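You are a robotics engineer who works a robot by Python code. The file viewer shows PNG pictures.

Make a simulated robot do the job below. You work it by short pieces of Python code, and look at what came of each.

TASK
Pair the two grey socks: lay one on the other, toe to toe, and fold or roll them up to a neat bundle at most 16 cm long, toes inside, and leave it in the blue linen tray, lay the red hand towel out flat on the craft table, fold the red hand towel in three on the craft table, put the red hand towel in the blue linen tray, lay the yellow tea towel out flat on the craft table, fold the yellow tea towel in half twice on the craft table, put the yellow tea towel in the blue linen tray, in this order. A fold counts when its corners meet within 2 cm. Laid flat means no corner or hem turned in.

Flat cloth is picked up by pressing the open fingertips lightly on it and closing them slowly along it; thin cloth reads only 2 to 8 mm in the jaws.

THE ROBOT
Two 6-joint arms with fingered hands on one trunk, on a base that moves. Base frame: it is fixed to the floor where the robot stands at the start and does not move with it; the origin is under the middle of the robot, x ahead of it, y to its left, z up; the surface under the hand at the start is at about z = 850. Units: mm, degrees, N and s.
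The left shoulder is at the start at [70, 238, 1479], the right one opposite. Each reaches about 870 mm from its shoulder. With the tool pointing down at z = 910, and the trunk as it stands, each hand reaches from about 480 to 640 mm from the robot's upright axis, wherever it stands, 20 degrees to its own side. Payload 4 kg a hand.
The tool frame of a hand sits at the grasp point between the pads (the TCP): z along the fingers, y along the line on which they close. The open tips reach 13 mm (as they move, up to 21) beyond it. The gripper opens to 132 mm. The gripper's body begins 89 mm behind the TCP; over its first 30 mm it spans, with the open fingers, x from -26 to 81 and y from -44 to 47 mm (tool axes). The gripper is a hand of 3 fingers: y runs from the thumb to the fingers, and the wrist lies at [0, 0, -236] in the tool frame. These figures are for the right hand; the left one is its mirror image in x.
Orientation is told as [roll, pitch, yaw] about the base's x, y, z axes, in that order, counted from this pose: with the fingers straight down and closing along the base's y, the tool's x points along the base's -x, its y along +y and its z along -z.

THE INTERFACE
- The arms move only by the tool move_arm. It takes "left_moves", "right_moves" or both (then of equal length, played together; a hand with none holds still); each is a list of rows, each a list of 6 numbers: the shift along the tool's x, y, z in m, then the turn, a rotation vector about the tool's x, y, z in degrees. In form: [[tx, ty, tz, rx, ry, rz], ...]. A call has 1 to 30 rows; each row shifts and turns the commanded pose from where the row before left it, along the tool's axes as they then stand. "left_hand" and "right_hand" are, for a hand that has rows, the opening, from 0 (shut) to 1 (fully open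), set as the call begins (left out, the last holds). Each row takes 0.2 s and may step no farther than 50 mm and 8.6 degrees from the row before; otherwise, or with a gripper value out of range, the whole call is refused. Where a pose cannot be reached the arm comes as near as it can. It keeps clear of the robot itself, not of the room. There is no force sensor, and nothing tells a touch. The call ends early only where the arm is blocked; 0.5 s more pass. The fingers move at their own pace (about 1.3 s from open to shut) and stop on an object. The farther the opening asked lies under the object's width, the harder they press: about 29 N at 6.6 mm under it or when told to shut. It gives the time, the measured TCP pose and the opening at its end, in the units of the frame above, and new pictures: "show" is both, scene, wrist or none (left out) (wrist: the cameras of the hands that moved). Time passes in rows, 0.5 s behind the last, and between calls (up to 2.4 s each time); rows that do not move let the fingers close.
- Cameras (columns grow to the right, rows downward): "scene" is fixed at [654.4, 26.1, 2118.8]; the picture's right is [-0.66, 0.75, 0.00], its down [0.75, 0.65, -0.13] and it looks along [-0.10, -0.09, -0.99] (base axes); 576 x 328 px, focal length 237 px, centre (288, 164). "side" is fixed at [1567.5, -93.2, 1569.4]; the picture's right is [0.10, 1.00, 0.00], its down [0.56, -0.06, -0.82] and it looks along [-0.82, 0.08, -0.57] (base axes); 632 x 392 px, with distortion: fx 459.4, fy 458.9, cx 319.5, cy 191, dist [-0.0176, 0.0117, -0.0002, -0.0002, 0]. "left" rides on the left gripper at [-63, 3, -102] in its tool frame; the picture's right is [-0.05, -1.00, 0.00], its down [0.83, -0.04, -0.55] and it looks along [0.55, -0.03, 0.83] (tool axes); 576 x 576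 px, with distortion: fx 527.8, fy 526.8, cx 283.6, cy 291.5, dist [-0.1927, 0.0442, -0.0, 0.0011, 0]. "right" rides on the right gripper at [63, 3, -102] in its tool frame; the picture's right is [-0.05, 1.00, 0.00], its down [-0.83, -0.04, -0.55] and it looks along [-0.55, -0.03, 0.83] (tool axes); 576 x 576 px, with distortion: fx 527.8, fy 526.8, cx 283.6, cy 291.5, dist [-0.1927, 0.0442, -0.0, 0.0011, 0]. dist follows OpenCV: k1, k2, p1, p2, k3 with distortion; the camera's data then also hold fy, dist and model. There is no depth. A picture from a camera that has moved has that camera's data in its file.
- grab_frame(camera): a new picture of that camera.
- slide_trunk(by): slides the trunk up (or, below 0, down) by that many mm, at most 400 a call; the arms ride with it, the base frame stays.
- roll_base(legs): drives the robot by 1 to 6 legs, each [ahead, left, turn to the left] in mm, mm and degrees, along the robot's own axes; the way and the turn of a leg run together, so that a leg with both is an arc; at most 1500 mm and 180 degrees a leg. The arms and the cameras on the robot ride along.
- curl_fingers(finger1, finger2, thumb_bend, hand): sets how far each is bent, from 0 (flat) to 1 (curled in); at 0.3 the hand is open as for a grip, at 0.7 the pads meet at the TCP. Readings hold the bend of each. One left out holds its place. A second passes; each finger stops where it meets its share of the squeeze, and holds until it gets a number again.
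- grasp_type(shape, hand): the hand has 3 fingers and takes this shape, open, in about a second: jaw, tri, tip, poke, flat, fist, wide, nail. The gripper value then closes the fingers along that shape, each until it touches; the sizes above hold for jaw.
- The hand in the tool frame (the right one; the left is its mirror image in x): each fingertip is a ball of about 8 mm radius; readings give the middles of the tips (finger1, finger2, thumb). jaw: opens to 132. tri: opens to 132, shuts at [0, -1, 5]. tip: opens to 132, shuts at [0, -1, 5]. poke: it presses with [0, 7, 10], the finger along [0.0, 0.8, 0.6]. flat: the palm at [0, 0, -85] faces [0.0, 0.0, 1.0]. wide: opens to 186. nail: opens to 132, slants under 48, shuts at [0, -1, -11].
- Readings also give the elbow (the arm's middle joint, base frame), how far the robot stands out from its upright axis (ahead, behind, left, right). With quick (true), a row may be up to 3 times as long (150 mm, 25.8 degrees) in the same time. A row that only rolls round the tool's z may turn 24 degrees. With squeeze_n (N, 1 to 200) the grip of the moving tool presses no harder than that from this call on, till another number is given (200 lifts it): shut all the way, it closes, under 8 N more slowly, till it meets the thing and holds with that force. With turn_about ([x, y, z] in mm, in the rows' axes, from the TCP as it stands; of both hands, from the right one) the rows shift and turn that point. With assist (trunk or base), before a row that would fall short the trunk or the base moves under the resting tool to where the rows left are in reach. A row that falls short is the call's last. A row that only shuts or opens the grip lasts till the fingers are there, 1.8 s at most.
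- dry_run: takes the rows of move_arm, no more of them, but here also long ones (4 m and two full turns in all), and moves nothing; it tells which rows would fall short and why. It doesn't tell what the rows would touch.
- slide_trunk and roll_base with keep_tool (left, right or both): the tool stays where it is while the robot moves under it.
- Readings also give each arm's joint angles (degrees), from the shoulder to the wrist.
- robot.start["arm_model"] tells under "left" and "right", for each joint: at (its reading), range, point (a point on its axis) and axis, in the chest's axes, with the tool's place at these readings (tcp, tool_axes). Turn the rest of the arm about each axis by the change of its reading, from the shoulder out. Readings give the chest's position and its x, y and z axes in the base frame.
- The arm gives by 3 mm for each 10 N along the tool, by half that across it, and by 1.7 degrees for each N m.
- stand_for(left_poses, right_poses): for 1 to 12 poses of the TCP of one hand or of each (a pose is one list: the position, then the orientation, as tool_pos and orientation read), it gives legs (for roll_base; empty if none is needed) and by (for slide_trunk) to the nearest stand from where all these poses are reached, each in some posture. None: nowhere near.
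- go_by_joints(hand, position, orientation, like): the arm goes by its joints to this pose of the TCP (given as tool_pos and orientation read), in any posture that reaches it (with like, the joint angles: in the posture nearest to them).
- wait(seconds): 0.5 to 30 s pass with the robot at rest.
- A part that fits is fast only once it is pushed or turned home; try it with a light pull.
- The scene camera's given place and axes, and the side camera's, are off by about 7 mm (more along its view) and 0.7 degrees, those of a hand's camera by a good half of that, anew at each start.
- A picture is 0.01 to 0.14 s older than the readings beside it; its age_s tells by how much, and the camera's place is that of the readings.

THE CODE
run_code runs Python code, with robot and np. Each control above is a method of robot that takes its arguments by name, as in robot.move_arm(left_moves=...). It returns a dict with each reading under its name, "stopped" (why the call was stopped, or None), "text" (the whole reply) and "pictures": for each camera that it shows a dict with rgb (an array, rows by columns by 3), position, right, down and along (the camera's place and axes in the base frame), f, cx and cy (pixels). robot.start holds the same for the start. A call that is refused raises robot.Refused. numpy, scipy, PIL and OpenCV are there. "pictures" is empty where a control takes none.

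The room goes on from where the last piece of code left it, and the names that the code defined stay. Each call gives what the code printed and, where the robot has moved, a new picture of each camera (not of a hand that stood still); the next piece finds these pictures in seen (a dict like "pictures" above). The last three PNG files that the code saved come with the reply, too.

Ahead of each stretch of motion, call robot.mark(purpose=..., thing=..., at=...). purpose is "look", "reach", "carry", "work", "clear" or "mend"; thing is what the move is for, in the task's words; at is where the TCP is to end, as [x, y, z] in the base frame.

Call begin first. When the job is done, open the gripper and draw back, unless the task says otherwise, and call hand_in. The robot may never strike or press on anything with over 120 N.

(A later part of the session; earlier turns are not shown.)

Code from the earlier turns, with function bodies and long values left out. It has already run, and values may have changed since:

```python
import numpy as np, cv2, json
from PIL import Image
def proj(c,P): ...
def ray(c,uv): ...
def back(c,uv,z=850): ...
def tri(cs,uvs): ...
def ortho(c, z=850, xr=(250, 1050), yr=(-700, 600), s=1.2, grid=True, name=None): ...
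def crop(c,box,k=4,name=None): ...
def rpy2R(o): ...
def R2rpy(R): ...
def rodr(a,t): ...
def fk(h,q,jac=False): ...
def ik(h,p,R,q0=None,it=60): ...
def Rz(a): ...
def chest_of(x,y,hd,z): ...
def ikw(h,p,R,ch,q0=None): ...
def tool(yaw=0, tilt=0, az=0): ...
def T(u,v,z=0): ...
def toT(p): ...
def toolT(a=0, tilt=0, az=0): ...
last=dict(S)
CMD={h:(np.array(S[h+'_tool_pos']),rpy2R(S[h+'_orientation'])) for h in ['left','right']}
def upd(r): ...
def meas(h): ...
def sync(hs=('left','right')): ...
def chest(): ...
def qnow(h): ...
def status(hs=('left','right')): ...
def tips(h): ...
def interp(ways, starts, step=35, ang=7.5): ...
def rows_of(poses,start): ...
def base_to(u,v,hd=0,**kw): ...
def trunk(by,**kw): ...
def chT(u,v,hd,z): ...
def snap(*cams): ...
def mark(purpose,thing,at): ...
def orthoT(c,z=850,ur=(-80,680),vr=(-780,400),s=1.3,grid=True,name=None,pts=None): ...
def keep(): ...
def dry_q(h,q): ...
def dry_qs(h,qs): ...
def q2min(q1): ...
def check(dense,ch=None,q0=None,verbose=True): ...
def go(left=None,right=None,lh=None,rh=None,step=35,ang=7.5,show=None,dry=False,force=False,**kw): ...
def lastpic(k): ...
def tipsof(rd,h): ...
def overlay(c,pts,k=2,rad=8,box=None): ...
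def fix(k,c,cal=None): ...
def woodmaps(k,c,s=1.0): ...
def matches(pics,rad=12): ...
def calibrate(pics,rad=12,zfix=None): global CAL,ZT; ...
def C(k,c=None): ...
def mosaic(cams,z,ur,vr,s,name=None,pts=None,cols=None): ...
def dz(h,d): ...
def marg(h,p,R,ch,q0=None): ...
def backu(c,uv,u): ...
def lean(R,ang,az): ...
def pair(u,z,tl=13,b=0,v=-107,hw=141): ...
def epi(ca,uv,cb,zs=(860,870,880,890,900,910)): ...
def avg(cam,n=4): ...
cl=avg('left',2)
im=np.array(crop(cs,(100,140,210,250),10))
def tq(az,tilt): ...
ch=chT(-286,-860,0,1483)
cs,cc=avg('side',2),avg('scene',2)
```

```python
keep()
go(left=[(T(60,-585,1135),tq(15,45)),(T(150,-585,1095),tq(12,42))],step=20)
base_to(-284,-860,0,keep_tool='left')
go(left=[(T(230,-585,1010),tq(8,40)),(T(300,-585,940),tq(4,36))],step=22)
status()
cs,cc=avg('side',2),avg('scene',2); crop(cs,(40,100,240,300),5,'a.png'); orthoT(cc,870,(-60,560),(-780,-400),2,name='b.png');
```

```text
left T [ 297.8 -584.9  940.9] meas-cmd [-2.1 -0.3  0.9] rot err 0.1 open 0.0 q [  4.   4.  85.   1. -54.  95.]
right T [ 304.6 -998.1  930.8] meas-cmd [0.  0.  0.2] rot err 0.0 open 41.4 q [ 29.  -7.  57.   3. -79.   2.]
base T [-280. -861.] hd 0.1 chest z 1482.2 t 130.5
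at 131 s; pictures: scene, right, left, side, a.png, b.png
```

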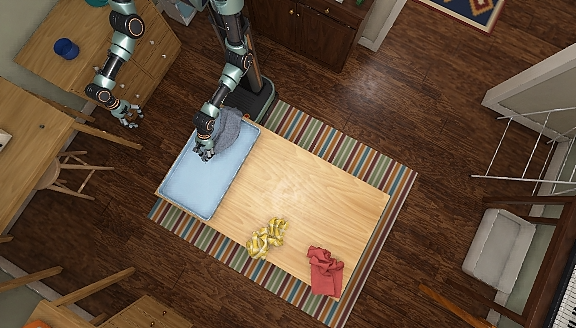

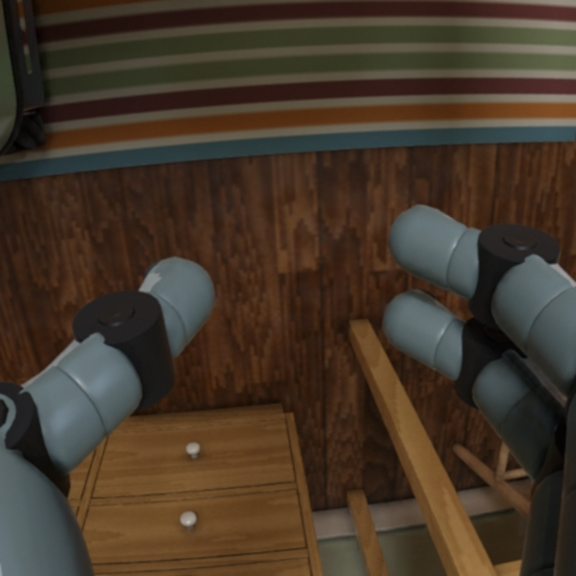

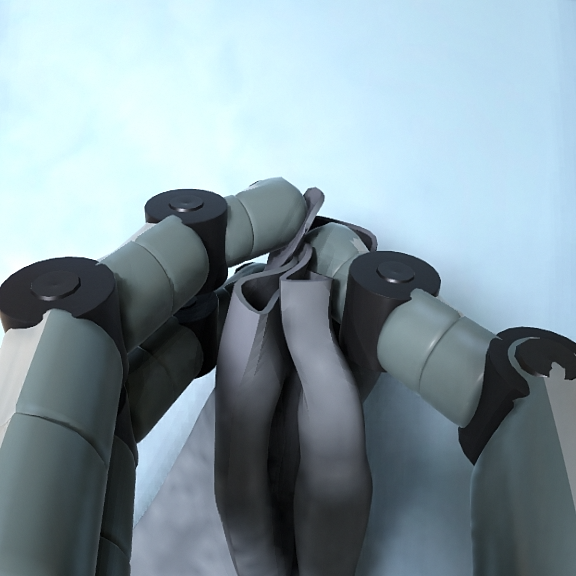

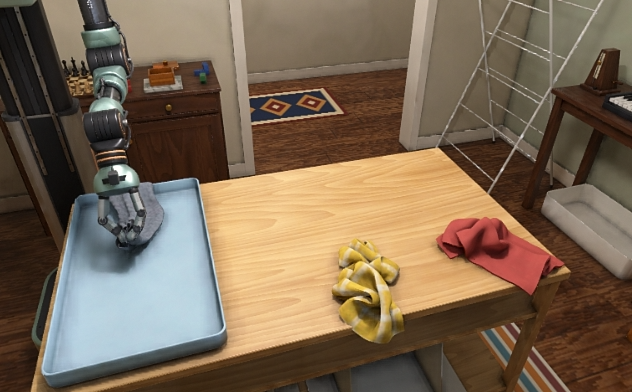

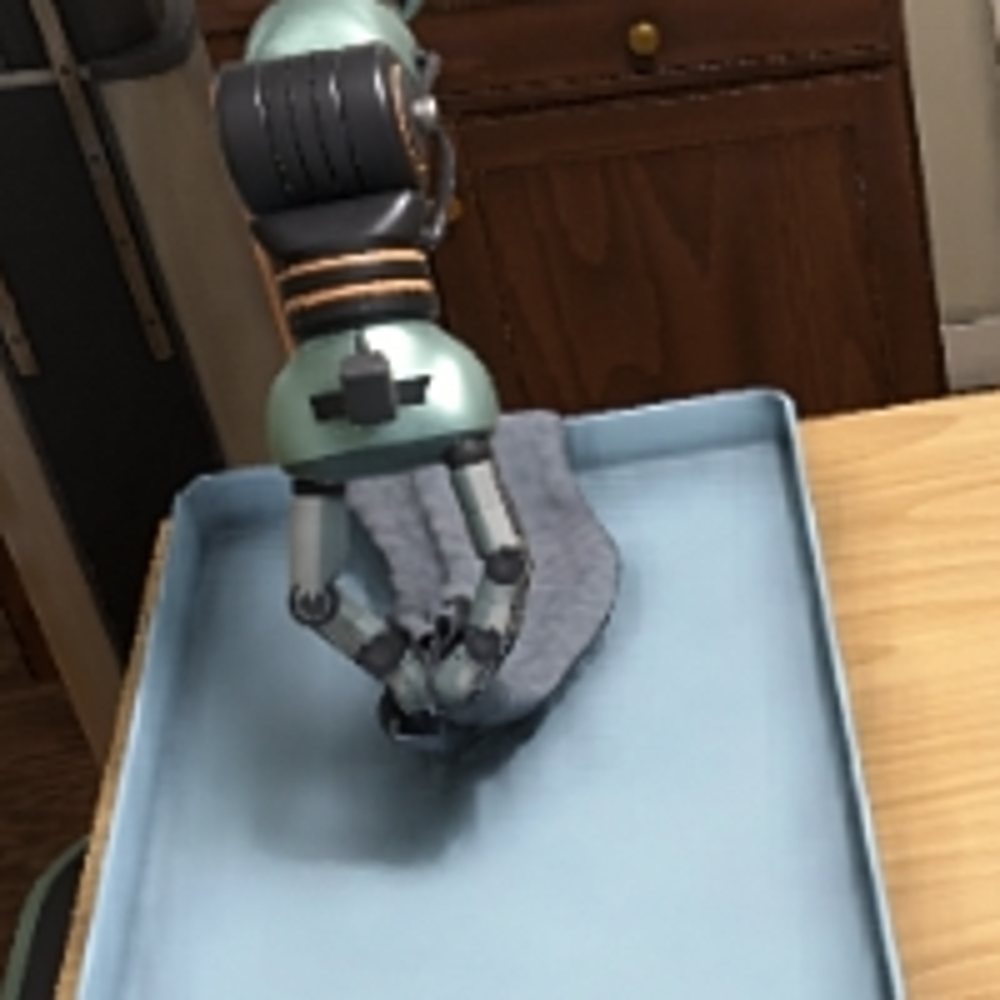

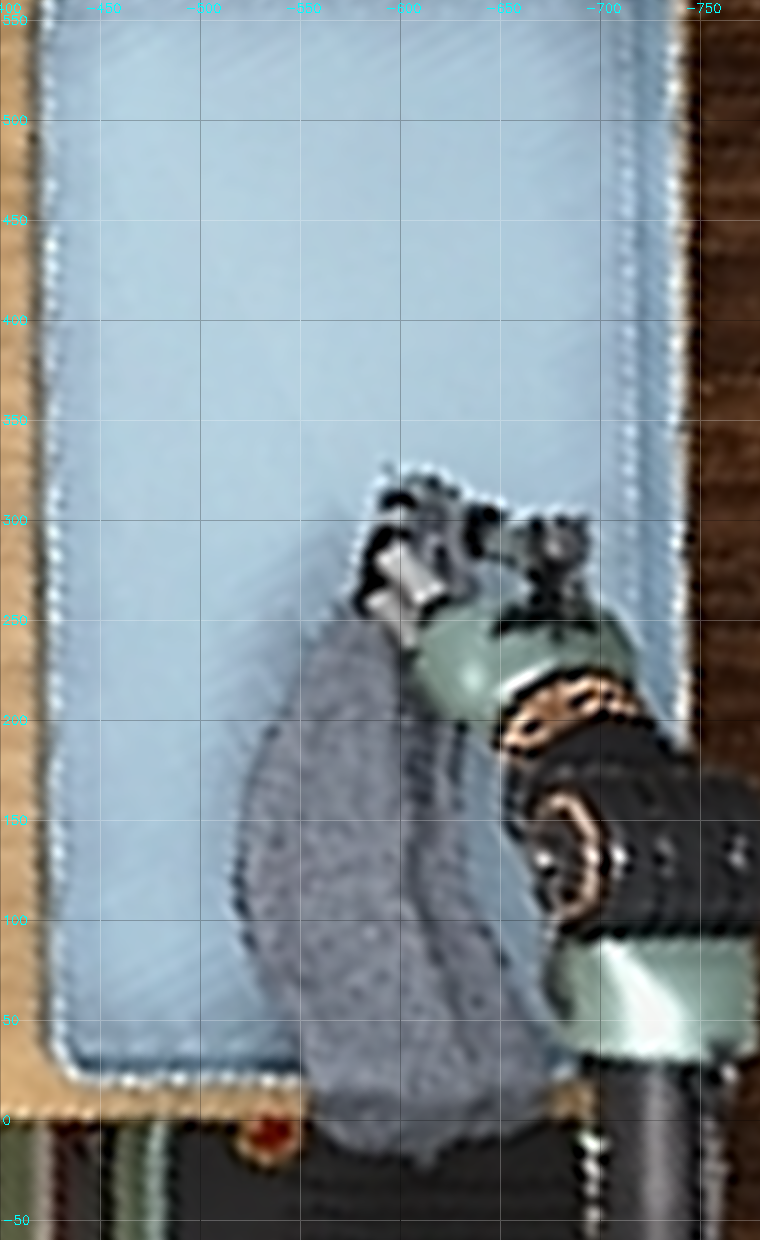

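```python
keep()
go(left=[(T(360,-585,905),tq(0,36)),(T(420,-585,892),tq(0,38))],step=18)
status(['left'])
cs,cc=avg('side',2),avg('scene',2); crop(cs,(40,130,240,330),5,'a.png'); mosaic([cc,cs],862,(-30,500),(-760,-420),2.2,name='b.png');
```

```text
left T [ 416.1 -586.   893.2] meas-cmd [-3.6 -1.8  1.2] rot err 0.3 open 0.0 q [ 34.   4.  33.   7. -29.  84.]
base T [-280. -861.] hd 0.1 chest z 1483.5 t 133.3
at 133 s; pictures: scene, left, side, a.png, b.png
```

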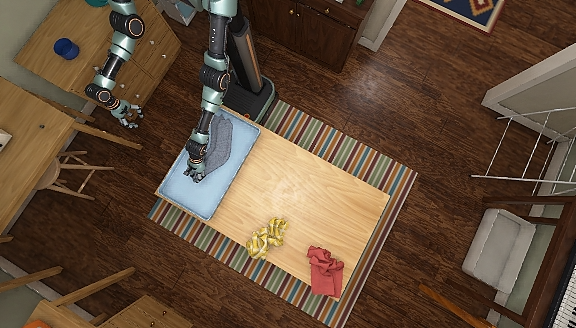

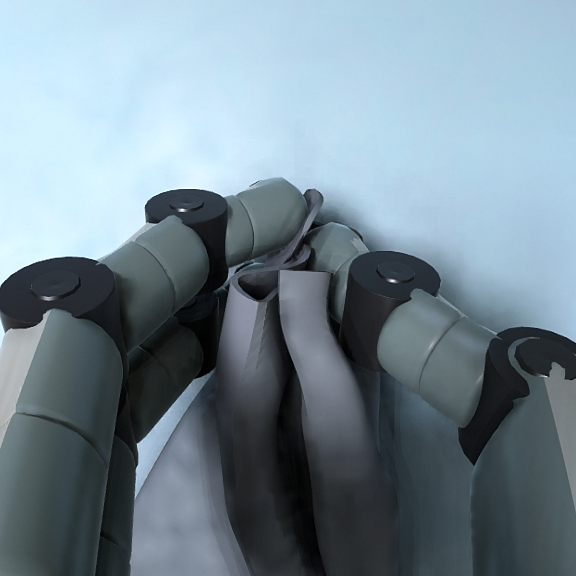

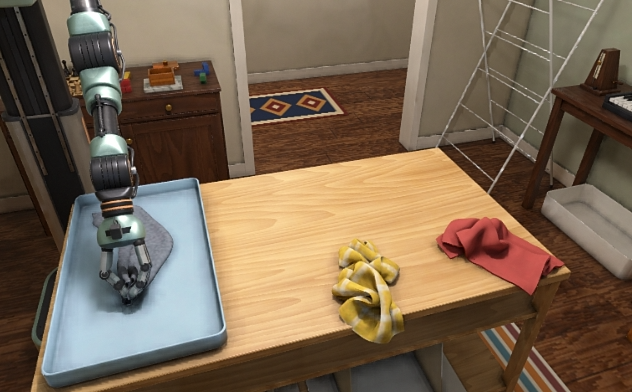

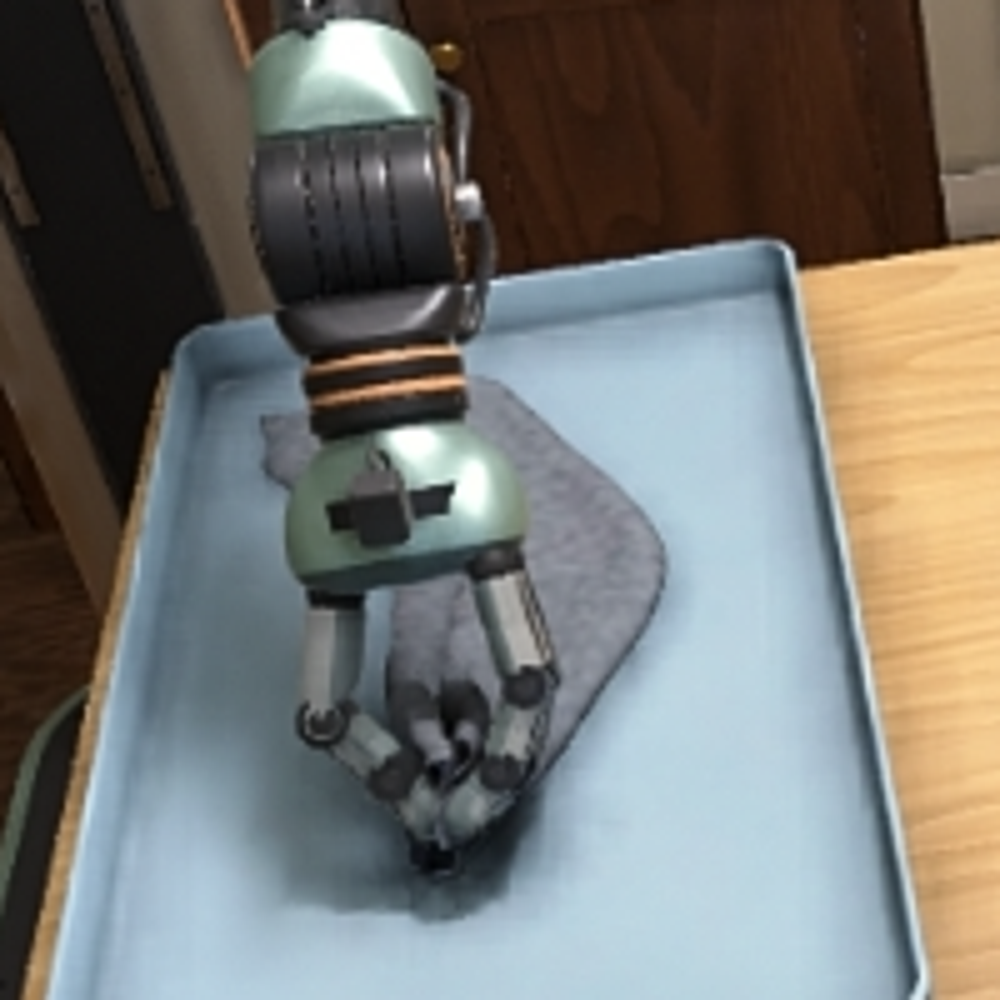

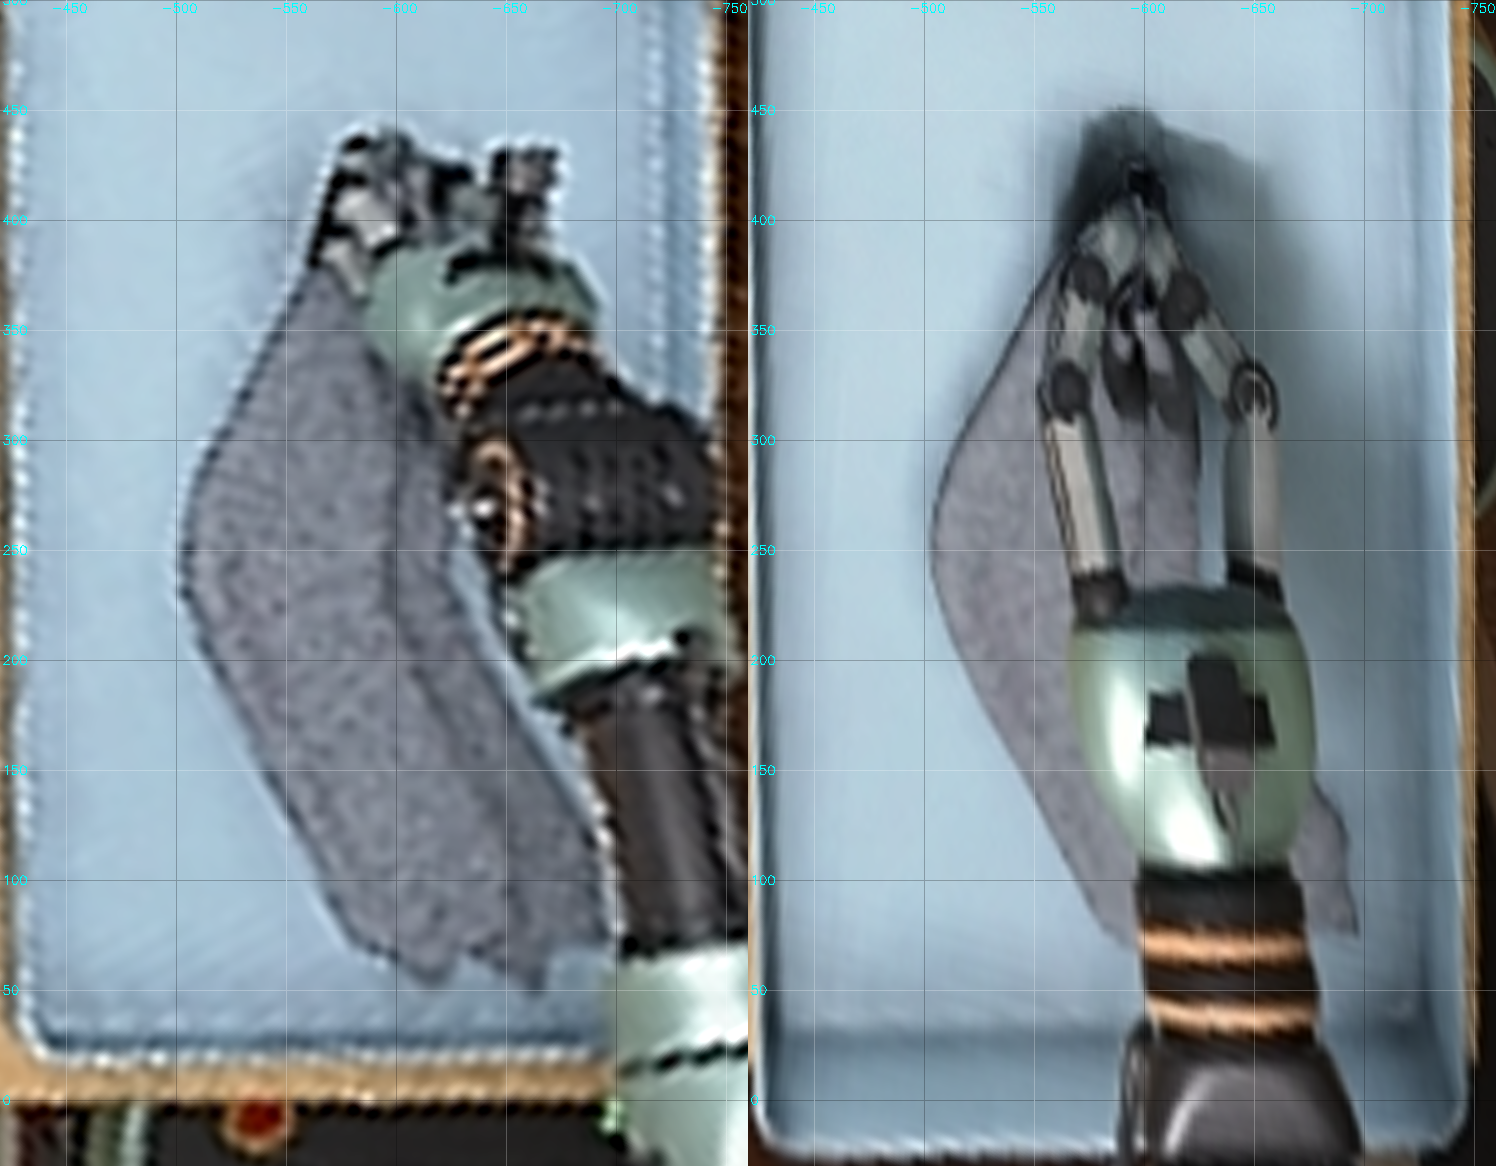

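```python
keep()
go(left=[(T(420,-588,882),tq(0,40))],step=6)
mark('clear','cuffs of the two grey socks',T(330,-580,975))
go(left=[(T(420,-588,884),tq(0,40)),(T(418,-588,890),tq(0,40)),(T(405,-588,925),tq(0,36)),(T(330,-570,985),tq(0,20))],step=[2,3,18,35],lh=0.5)
status(['left'])
cs,cc=avg('side',2),avg('scene',2); crop(cs,(40,130,240,330),5,'a.png'); mosaic([cc,cs],862,(-30,500),(-760,-420),2.2,name='b.png');
```

```text
left T [ 328.  -569.5  989.2] meas-cmd [-2.   0.1  4.2] rot err 0.2 open 65.8 q [ 20.   7.  78.   7. -78.  89.]
base T [-280. -861.] hd 0.1 chest z 1483.5 t 136.5
at 137 s; pictures: scene, left, side, a.png, b.png
```

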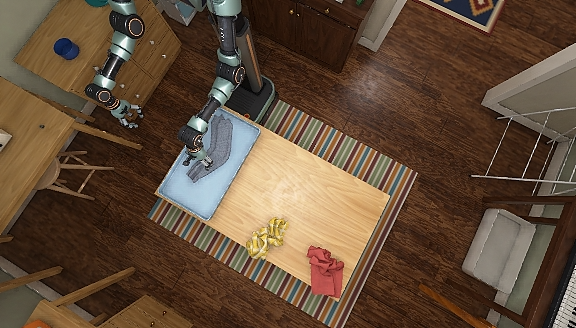

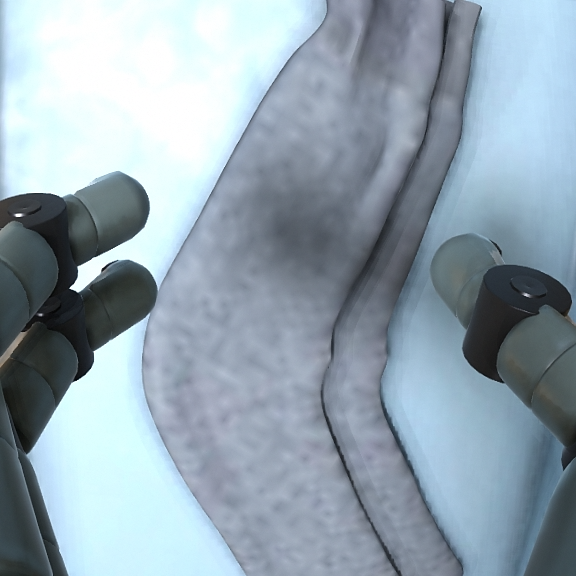

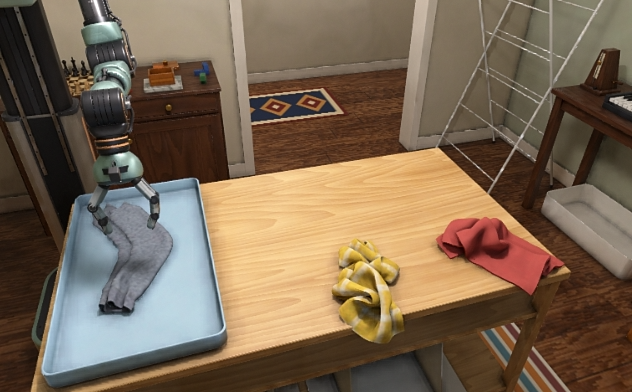

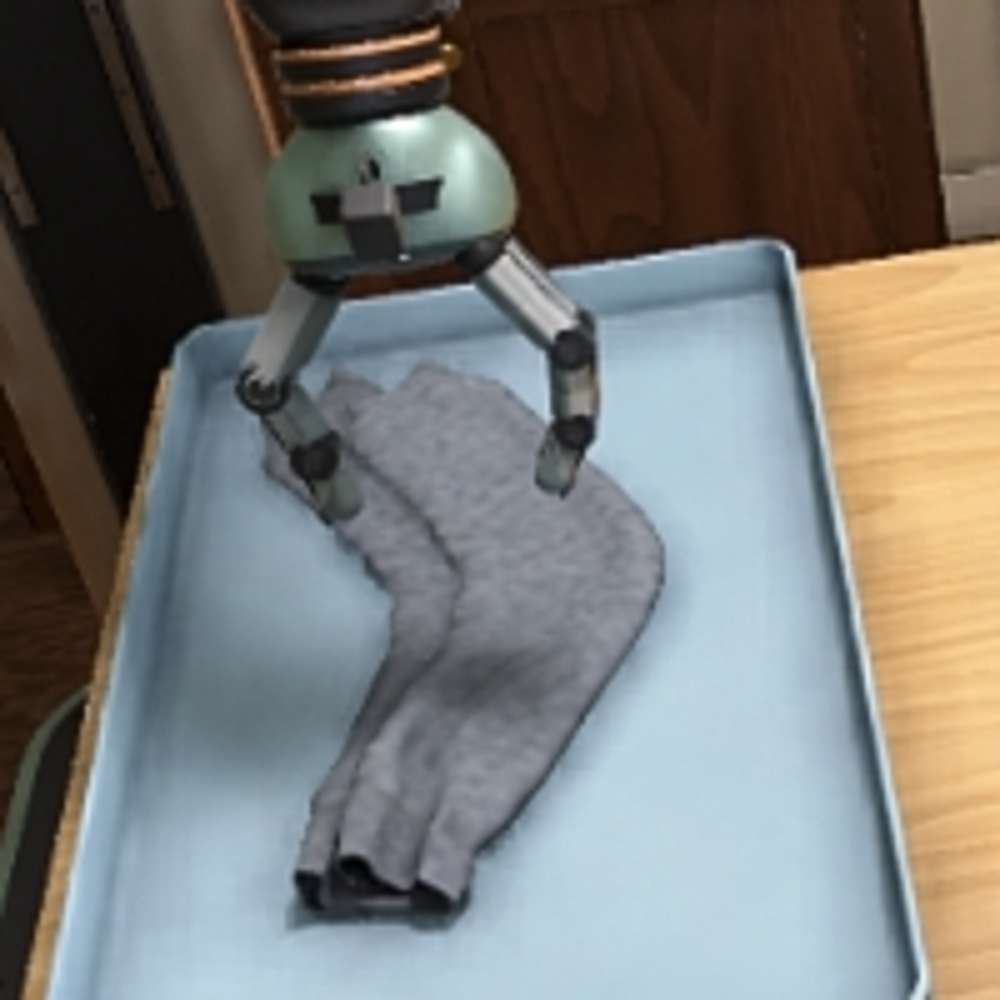

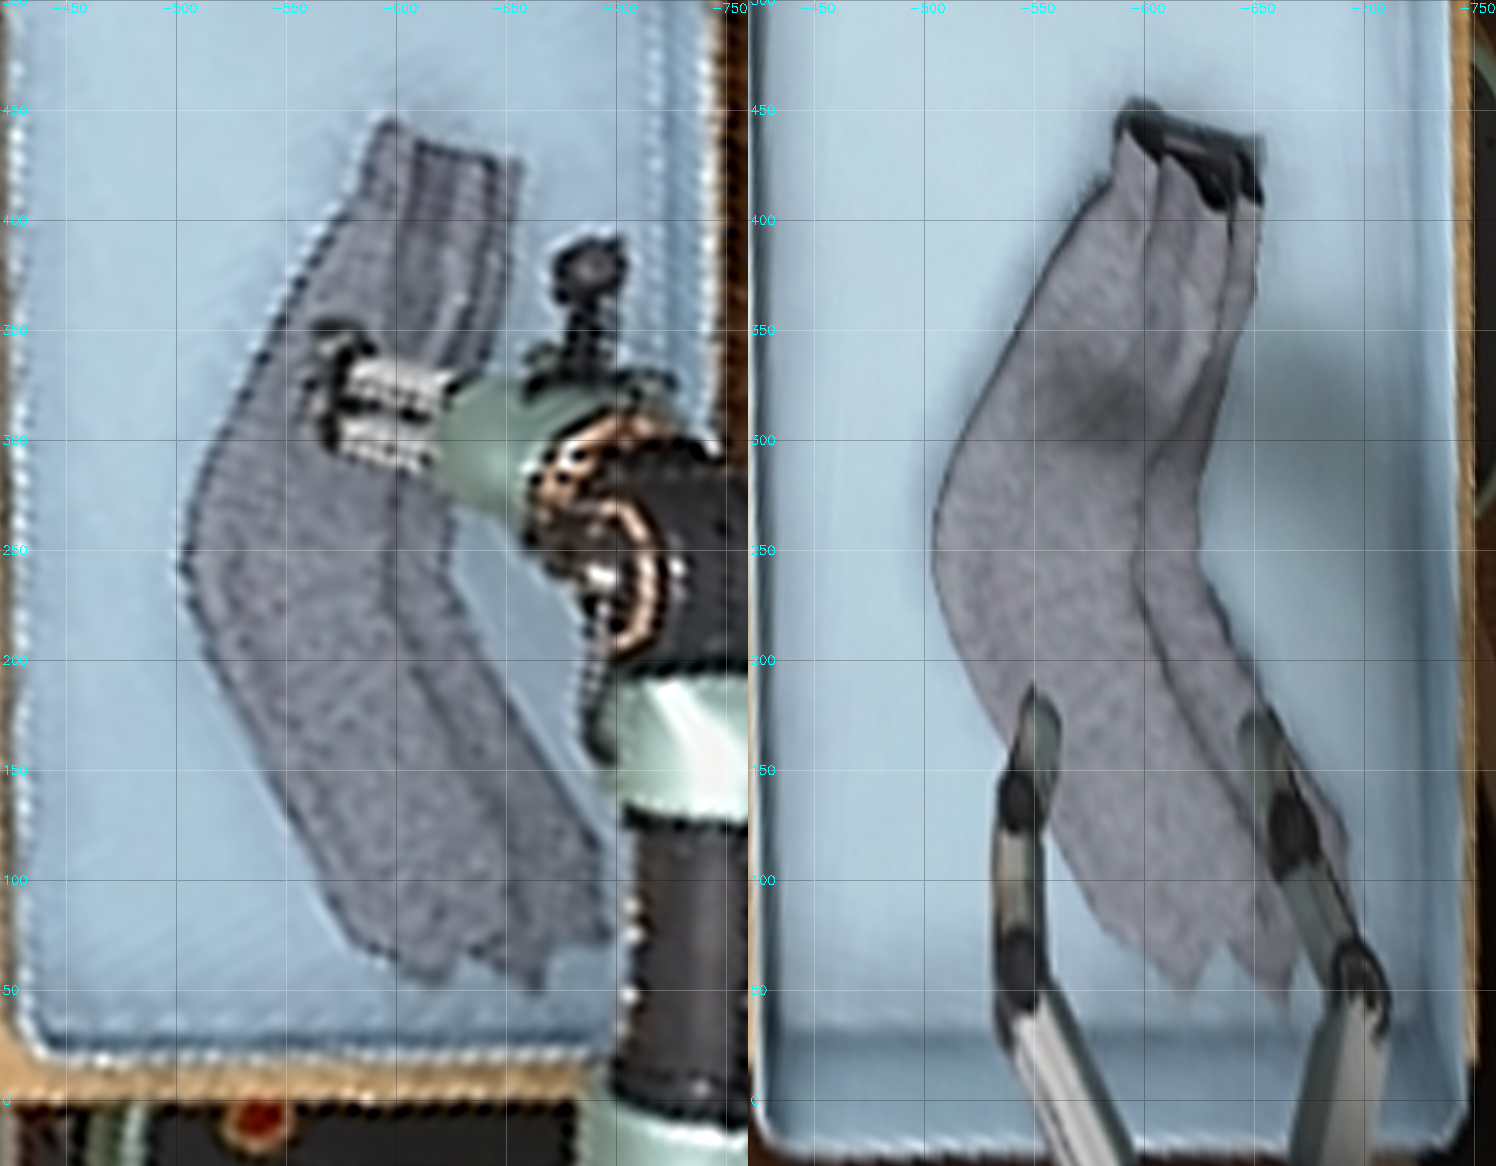

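```python
keep()
mark('mend','feet of the two grey socks',T(145,-610,868))
go(left=[(T(200,-600,945),toolT(108,5,0)),(T(145,-610,900),toolT(119))],lh=0.63,step=35,show='wrist')
orthoT(C('left'),858,(40,260),(-720,-500),4,name='a.png',pts=toT(tips('left'))); print(toT(tips('left')).round(1))
```

```text
[[ 128.3 -558.6  897.7]
 [ 106.4 -571.3  898.1]
 [ 166.1 -652.3  898.5]]
at 138 s; pictures: scene, left, side, a.png
```

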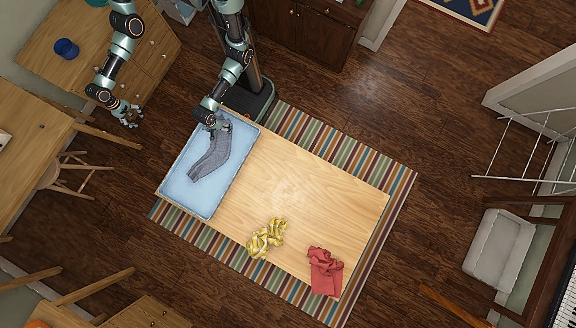

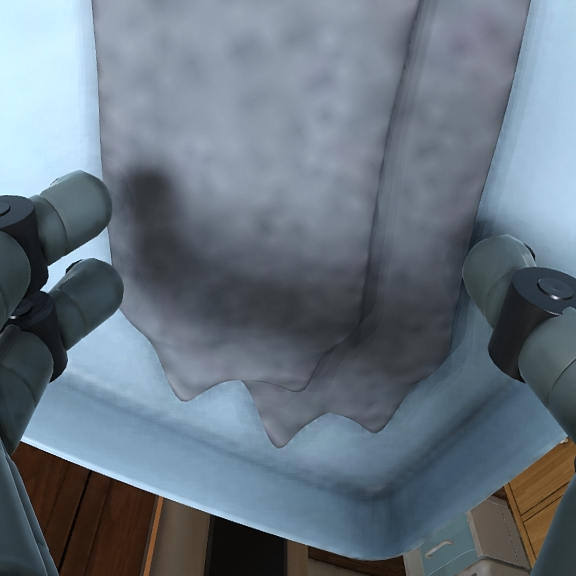

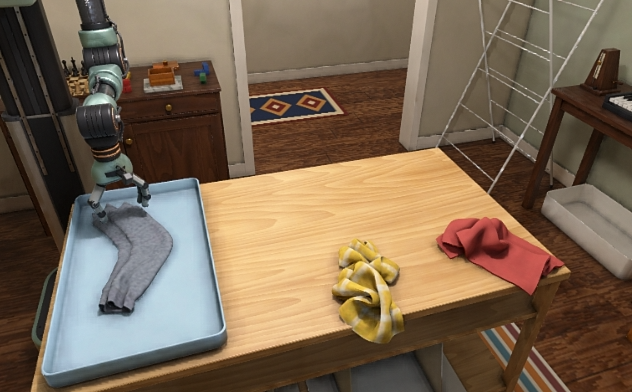

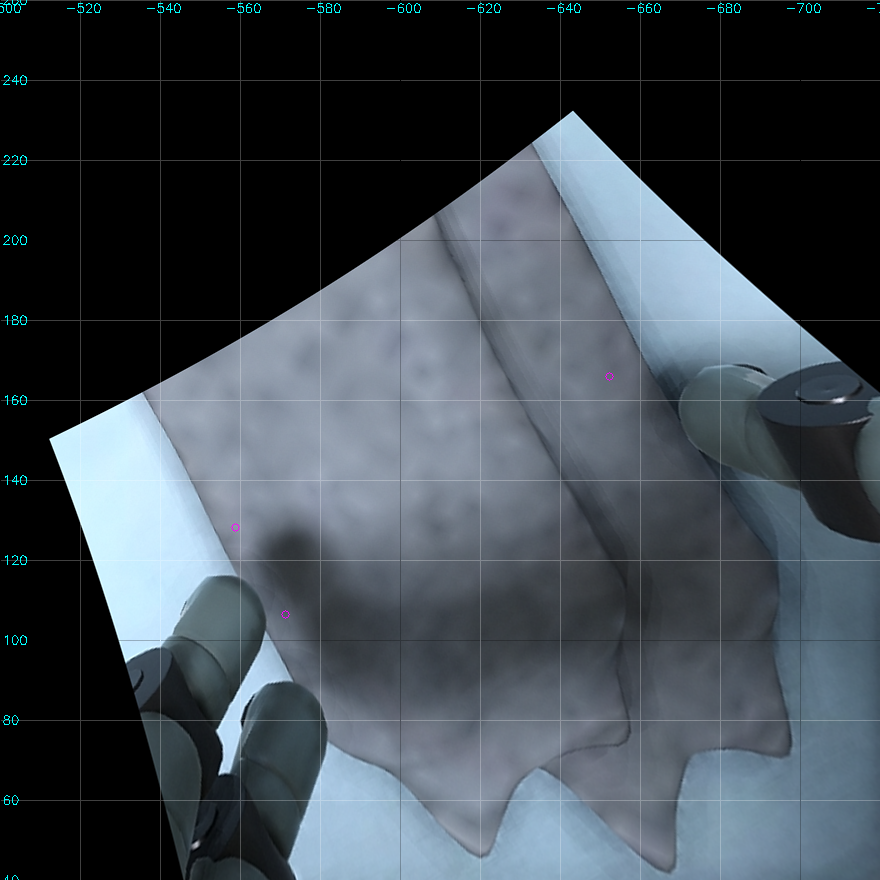

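```python
keep()
c2=(158,-604)
go(left=[(T(*c2,876),toolT(119)),(T(*c2,867.5),toolT(119))],step=[15,5])
status(['left']); print(toT(tips('left')).round(1))
for op in (69,56):
    go(left=[dz('left',0)],lh=op/131,squeeze_n=15); print(last['left_opening'])
status(['left']); print(toT(tips('left')).round(1))
cs,cc=avg('side',2),avg('scene',2); mosaic([cc,cs],862,(-30,500),(-760,-420),2.2,name='b.png');
```

```text
left T [ 153.2 -605.2  870.4] meas-cmd [-4.5 -2.1  2.9] rot err 0.3 open 81.1 q [  4.   2.  81.   2. -85. 119.]
base T [-280. -861.] hd 0.1 chest z 1482.4 t 139.8
[[ 140.4 -556.2  865.6]
 [ 118.5 -568.8  866.1]
 [ 177.9 -650.   866.3]]
70.6
54.4
left T [ 156.  -604.7  869.8] meas-cmd [-1.9 -1.1  2.3] rot err 0.4 open 54.4 q [  4.   2.  80.   2. -84. 119.]
base T [-280. -861.] hd 0.1 chest z 1482.3 t 143.1
[[ 149.1 -568.   864.8]
 [ 128.2 -579.4  864.3]
 [ 173.9 -637.1  865.7]]
at 143 s; pictures: scene, left, side, b.png
```

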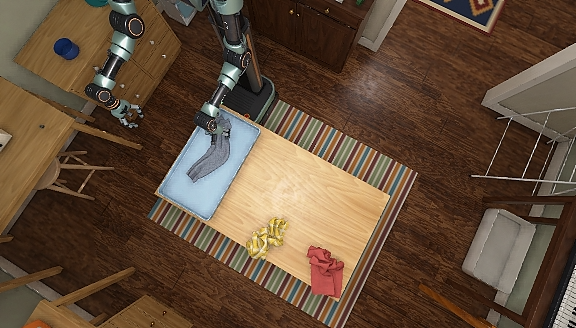

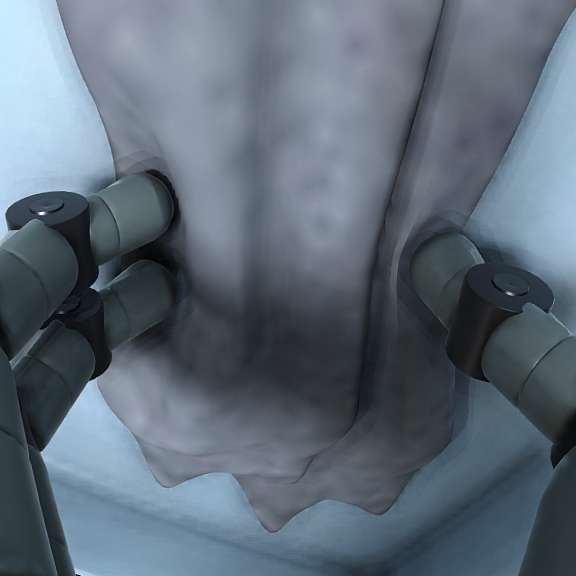

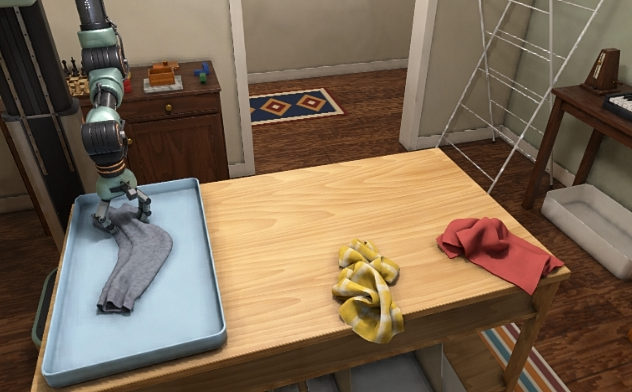

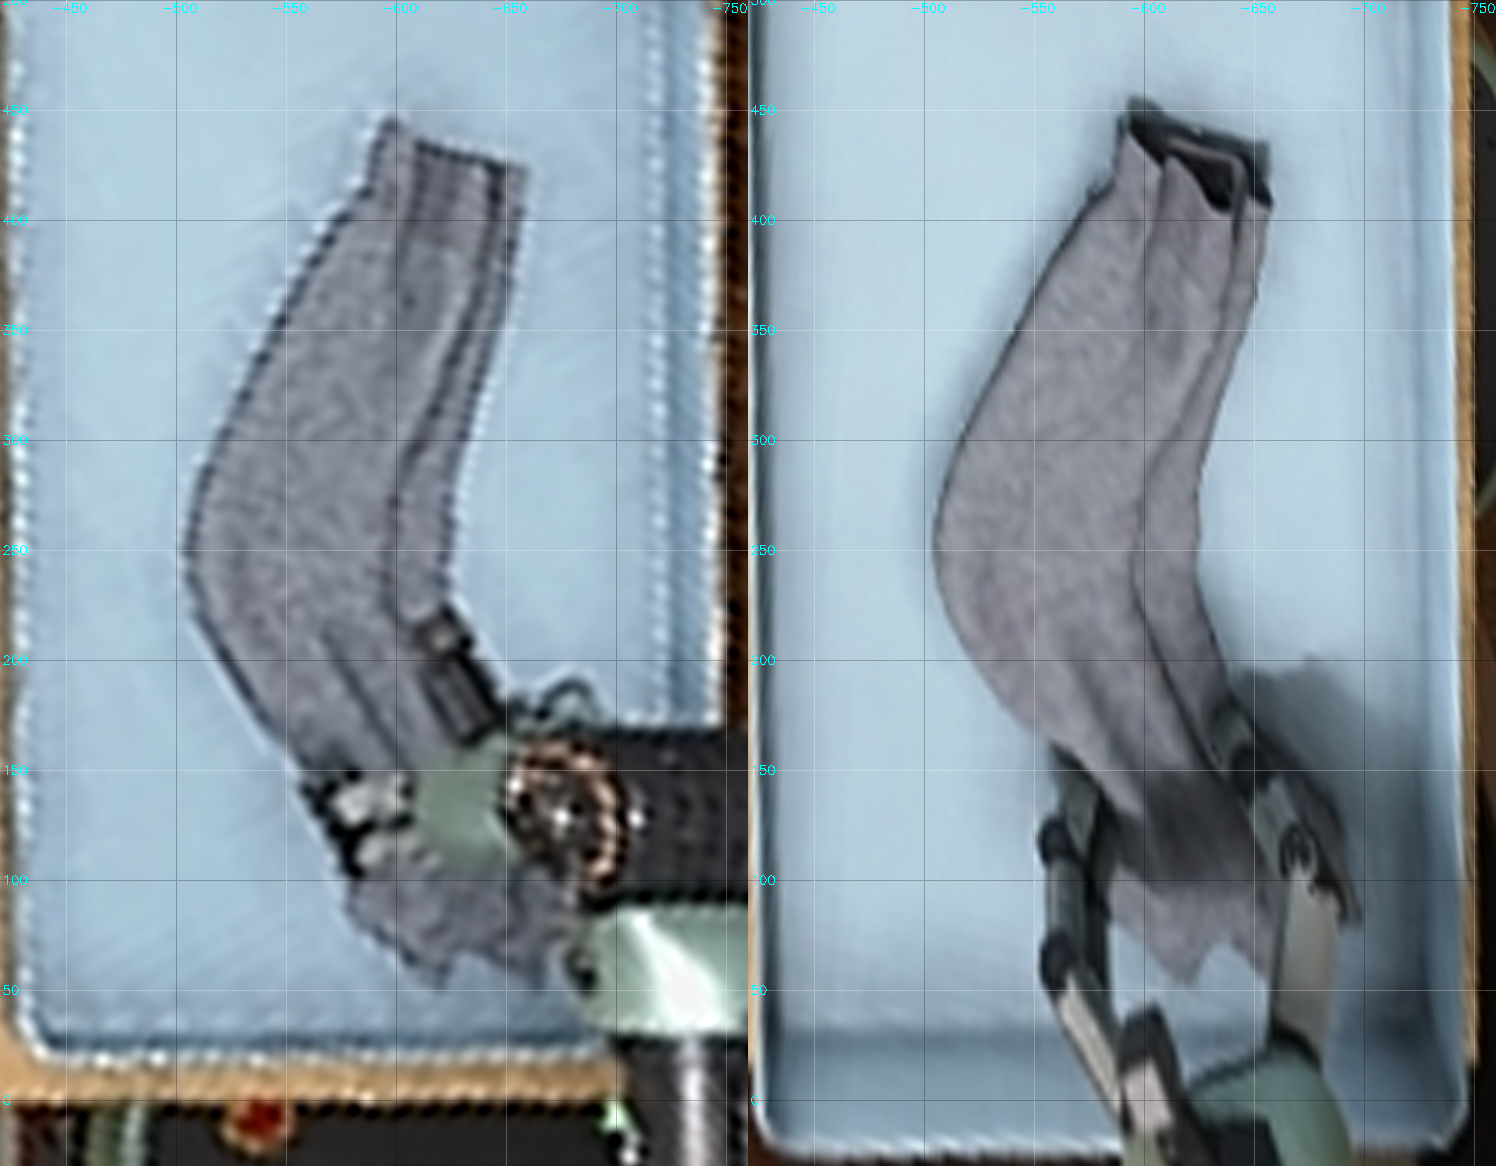

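```python
keep()
go(left=[(T(158,-602,880),toolT(119)),(T(165,-568,900),toolT(119))],lh=0.32,step=[8,18],show='wrist')
cl,cc=avg('left',1),avg('scene',2); mosaic([cl,cc],858,(40,300),(-720,-480),3.4,name='a.png',pts=toT(tips('left'))); print(toT(tips('left')).round(1))
```

```text
[[ 161.4 -536.7  896.4]
 [ 139.8 -547.6  895.4]
 [ 178.2 -594.   896.6]]
at 145 s; pictures: scene, left, side, a.png
```

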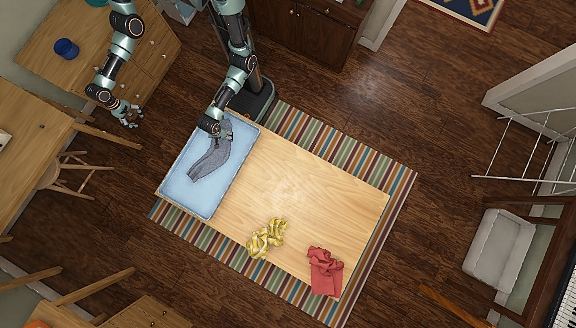

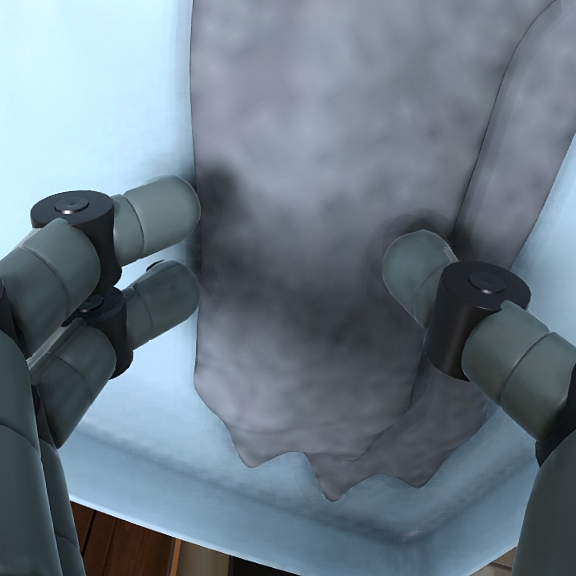

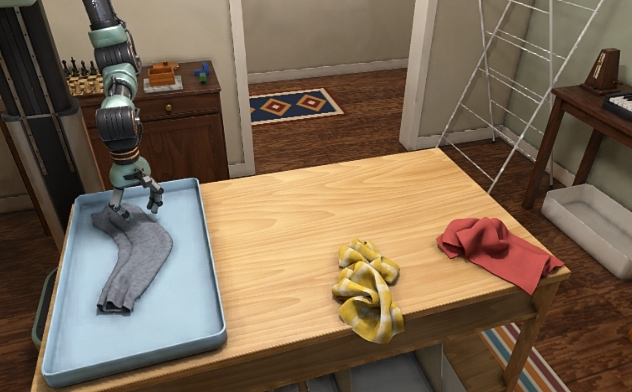

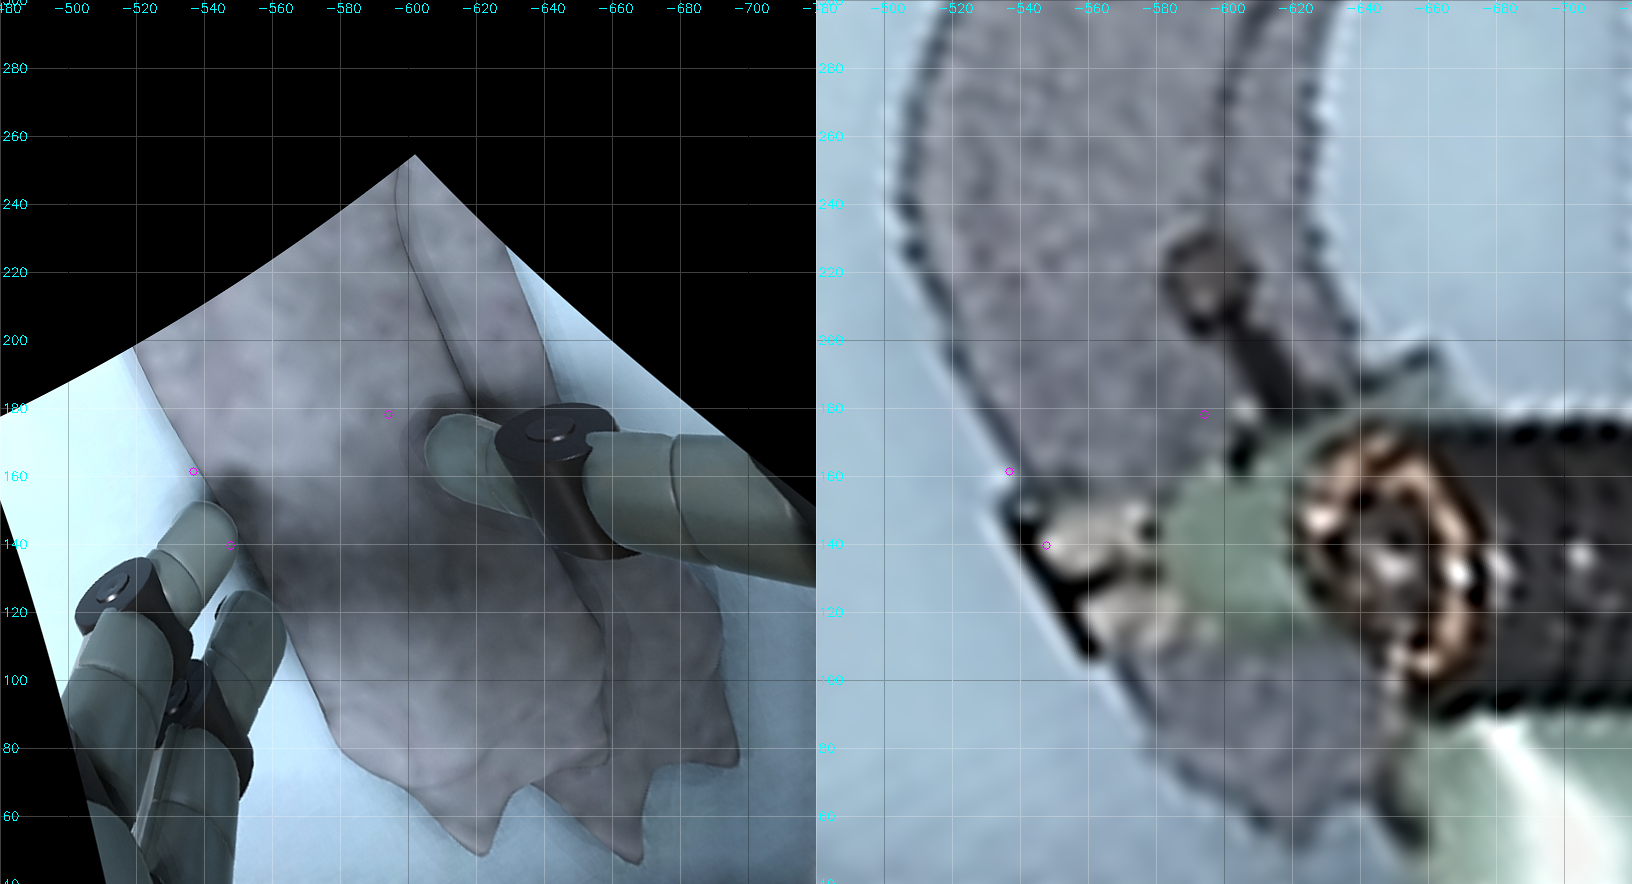

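```python
keep()
def pinch_edge(h,c,a,toward,op0,zs,tls,ops,sq=12):
    # c: TCP (u,v); a: tool y direction; toward: direction (deg) of the pad that stays put
    fd=np.array([np.cos(np.radians(toward)),np.sin(np.radians(toward))])
    for op,tl,z in zip(ops,tls,zs):
        go(**{h:[(T(*(np.array(c)+fd*(op0-max(op,8))/2),z),toolT(a,tl,toward))],h[0]+'h':op/131},squeeze_n=sq)
        print(last[h+'_opening'],toT(tips(h)).round(1).tolist(),(meas(h)[0]-CMD[h][0]).round(1))
c2=(158,-557)
go(left=[(T(*c2,878),toolT(119,5,-61)),(T(*c2,868),toolT(119,6,-61))],step=[15,5])
print(toT(tips('left')).round(1),(meas('left')[0]-CMD['left'][0]).round(1))
pinch_edge('left',c2,119,-61,42,(867.5,867.5,868),(7,9,9),(28,14,0))
```

```text
[[ 151.4 -525.9  864. ]
 [ 129.3 -538.   864.1]
 [ 168.2 -582.8  870.4]] [-4.  -0.7  4.2]
33.9 [[158.1, -536.0, 861.7], [137.1, -547.5, 862.3], [170.6, -584.4, 867.8]] [-2.7  0.6  2.5]
19.2 [[169.8, -553.2, 867.6], [148.3, -565.5, 867.3], [169.2, -577.0, 872.1]] [-0.7  0.6  3.6]
9.6 [[170.6, -559.3, 864.4], [149.9, -571.4, 863.8], [168.3, -579.0, 868.8]] [-2.1 -0.4  0.7]
at 148 s; pictures: scene, left, side
```

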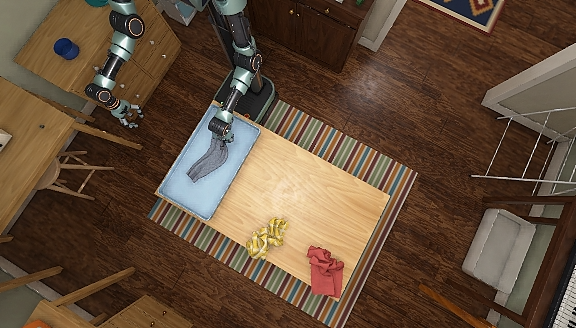

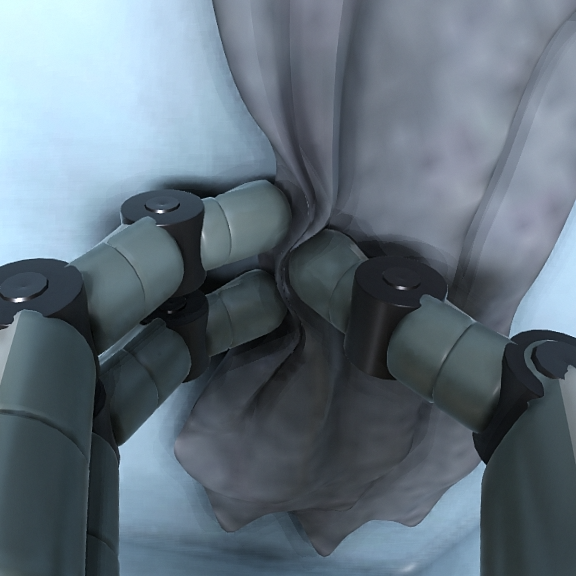

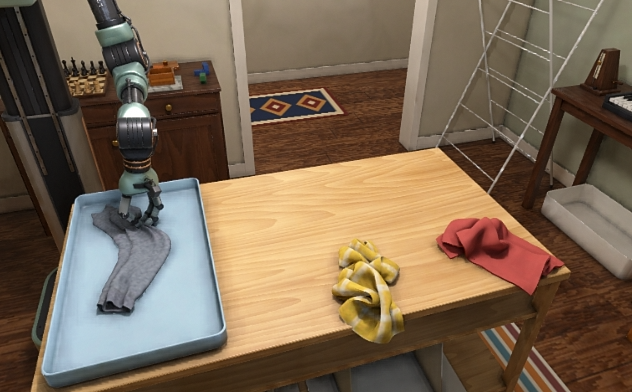

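```python
keep()
go(left=[(T(165,-573,878),toolT(119,7,-61)),(T(172,-590,945),toolT(118)),(T(172,-635,955),toolT(115))],step=[6,18,18])
cs,cc=avg('side',2),avg('scene',2); crop(cs,(40,130,240,330),5,'a.png');mosaic([cc,cs],862,(-30,500),(-760,-420),2.2,name='b.png'); status(['left'])
```

```text
left T [ 172.1 -635.9  955.4] meas-cmd [ 0.3 -0.8  0.4] rot err 0.2 open 6.6 q [   6.   -2.   94.   -2. -100.  115.]
base T [-280. -861.] hd 0.1 chest z 1482.4 t 150.5
at 151 s; pictures: scene, left, side, a.png, b.png
```

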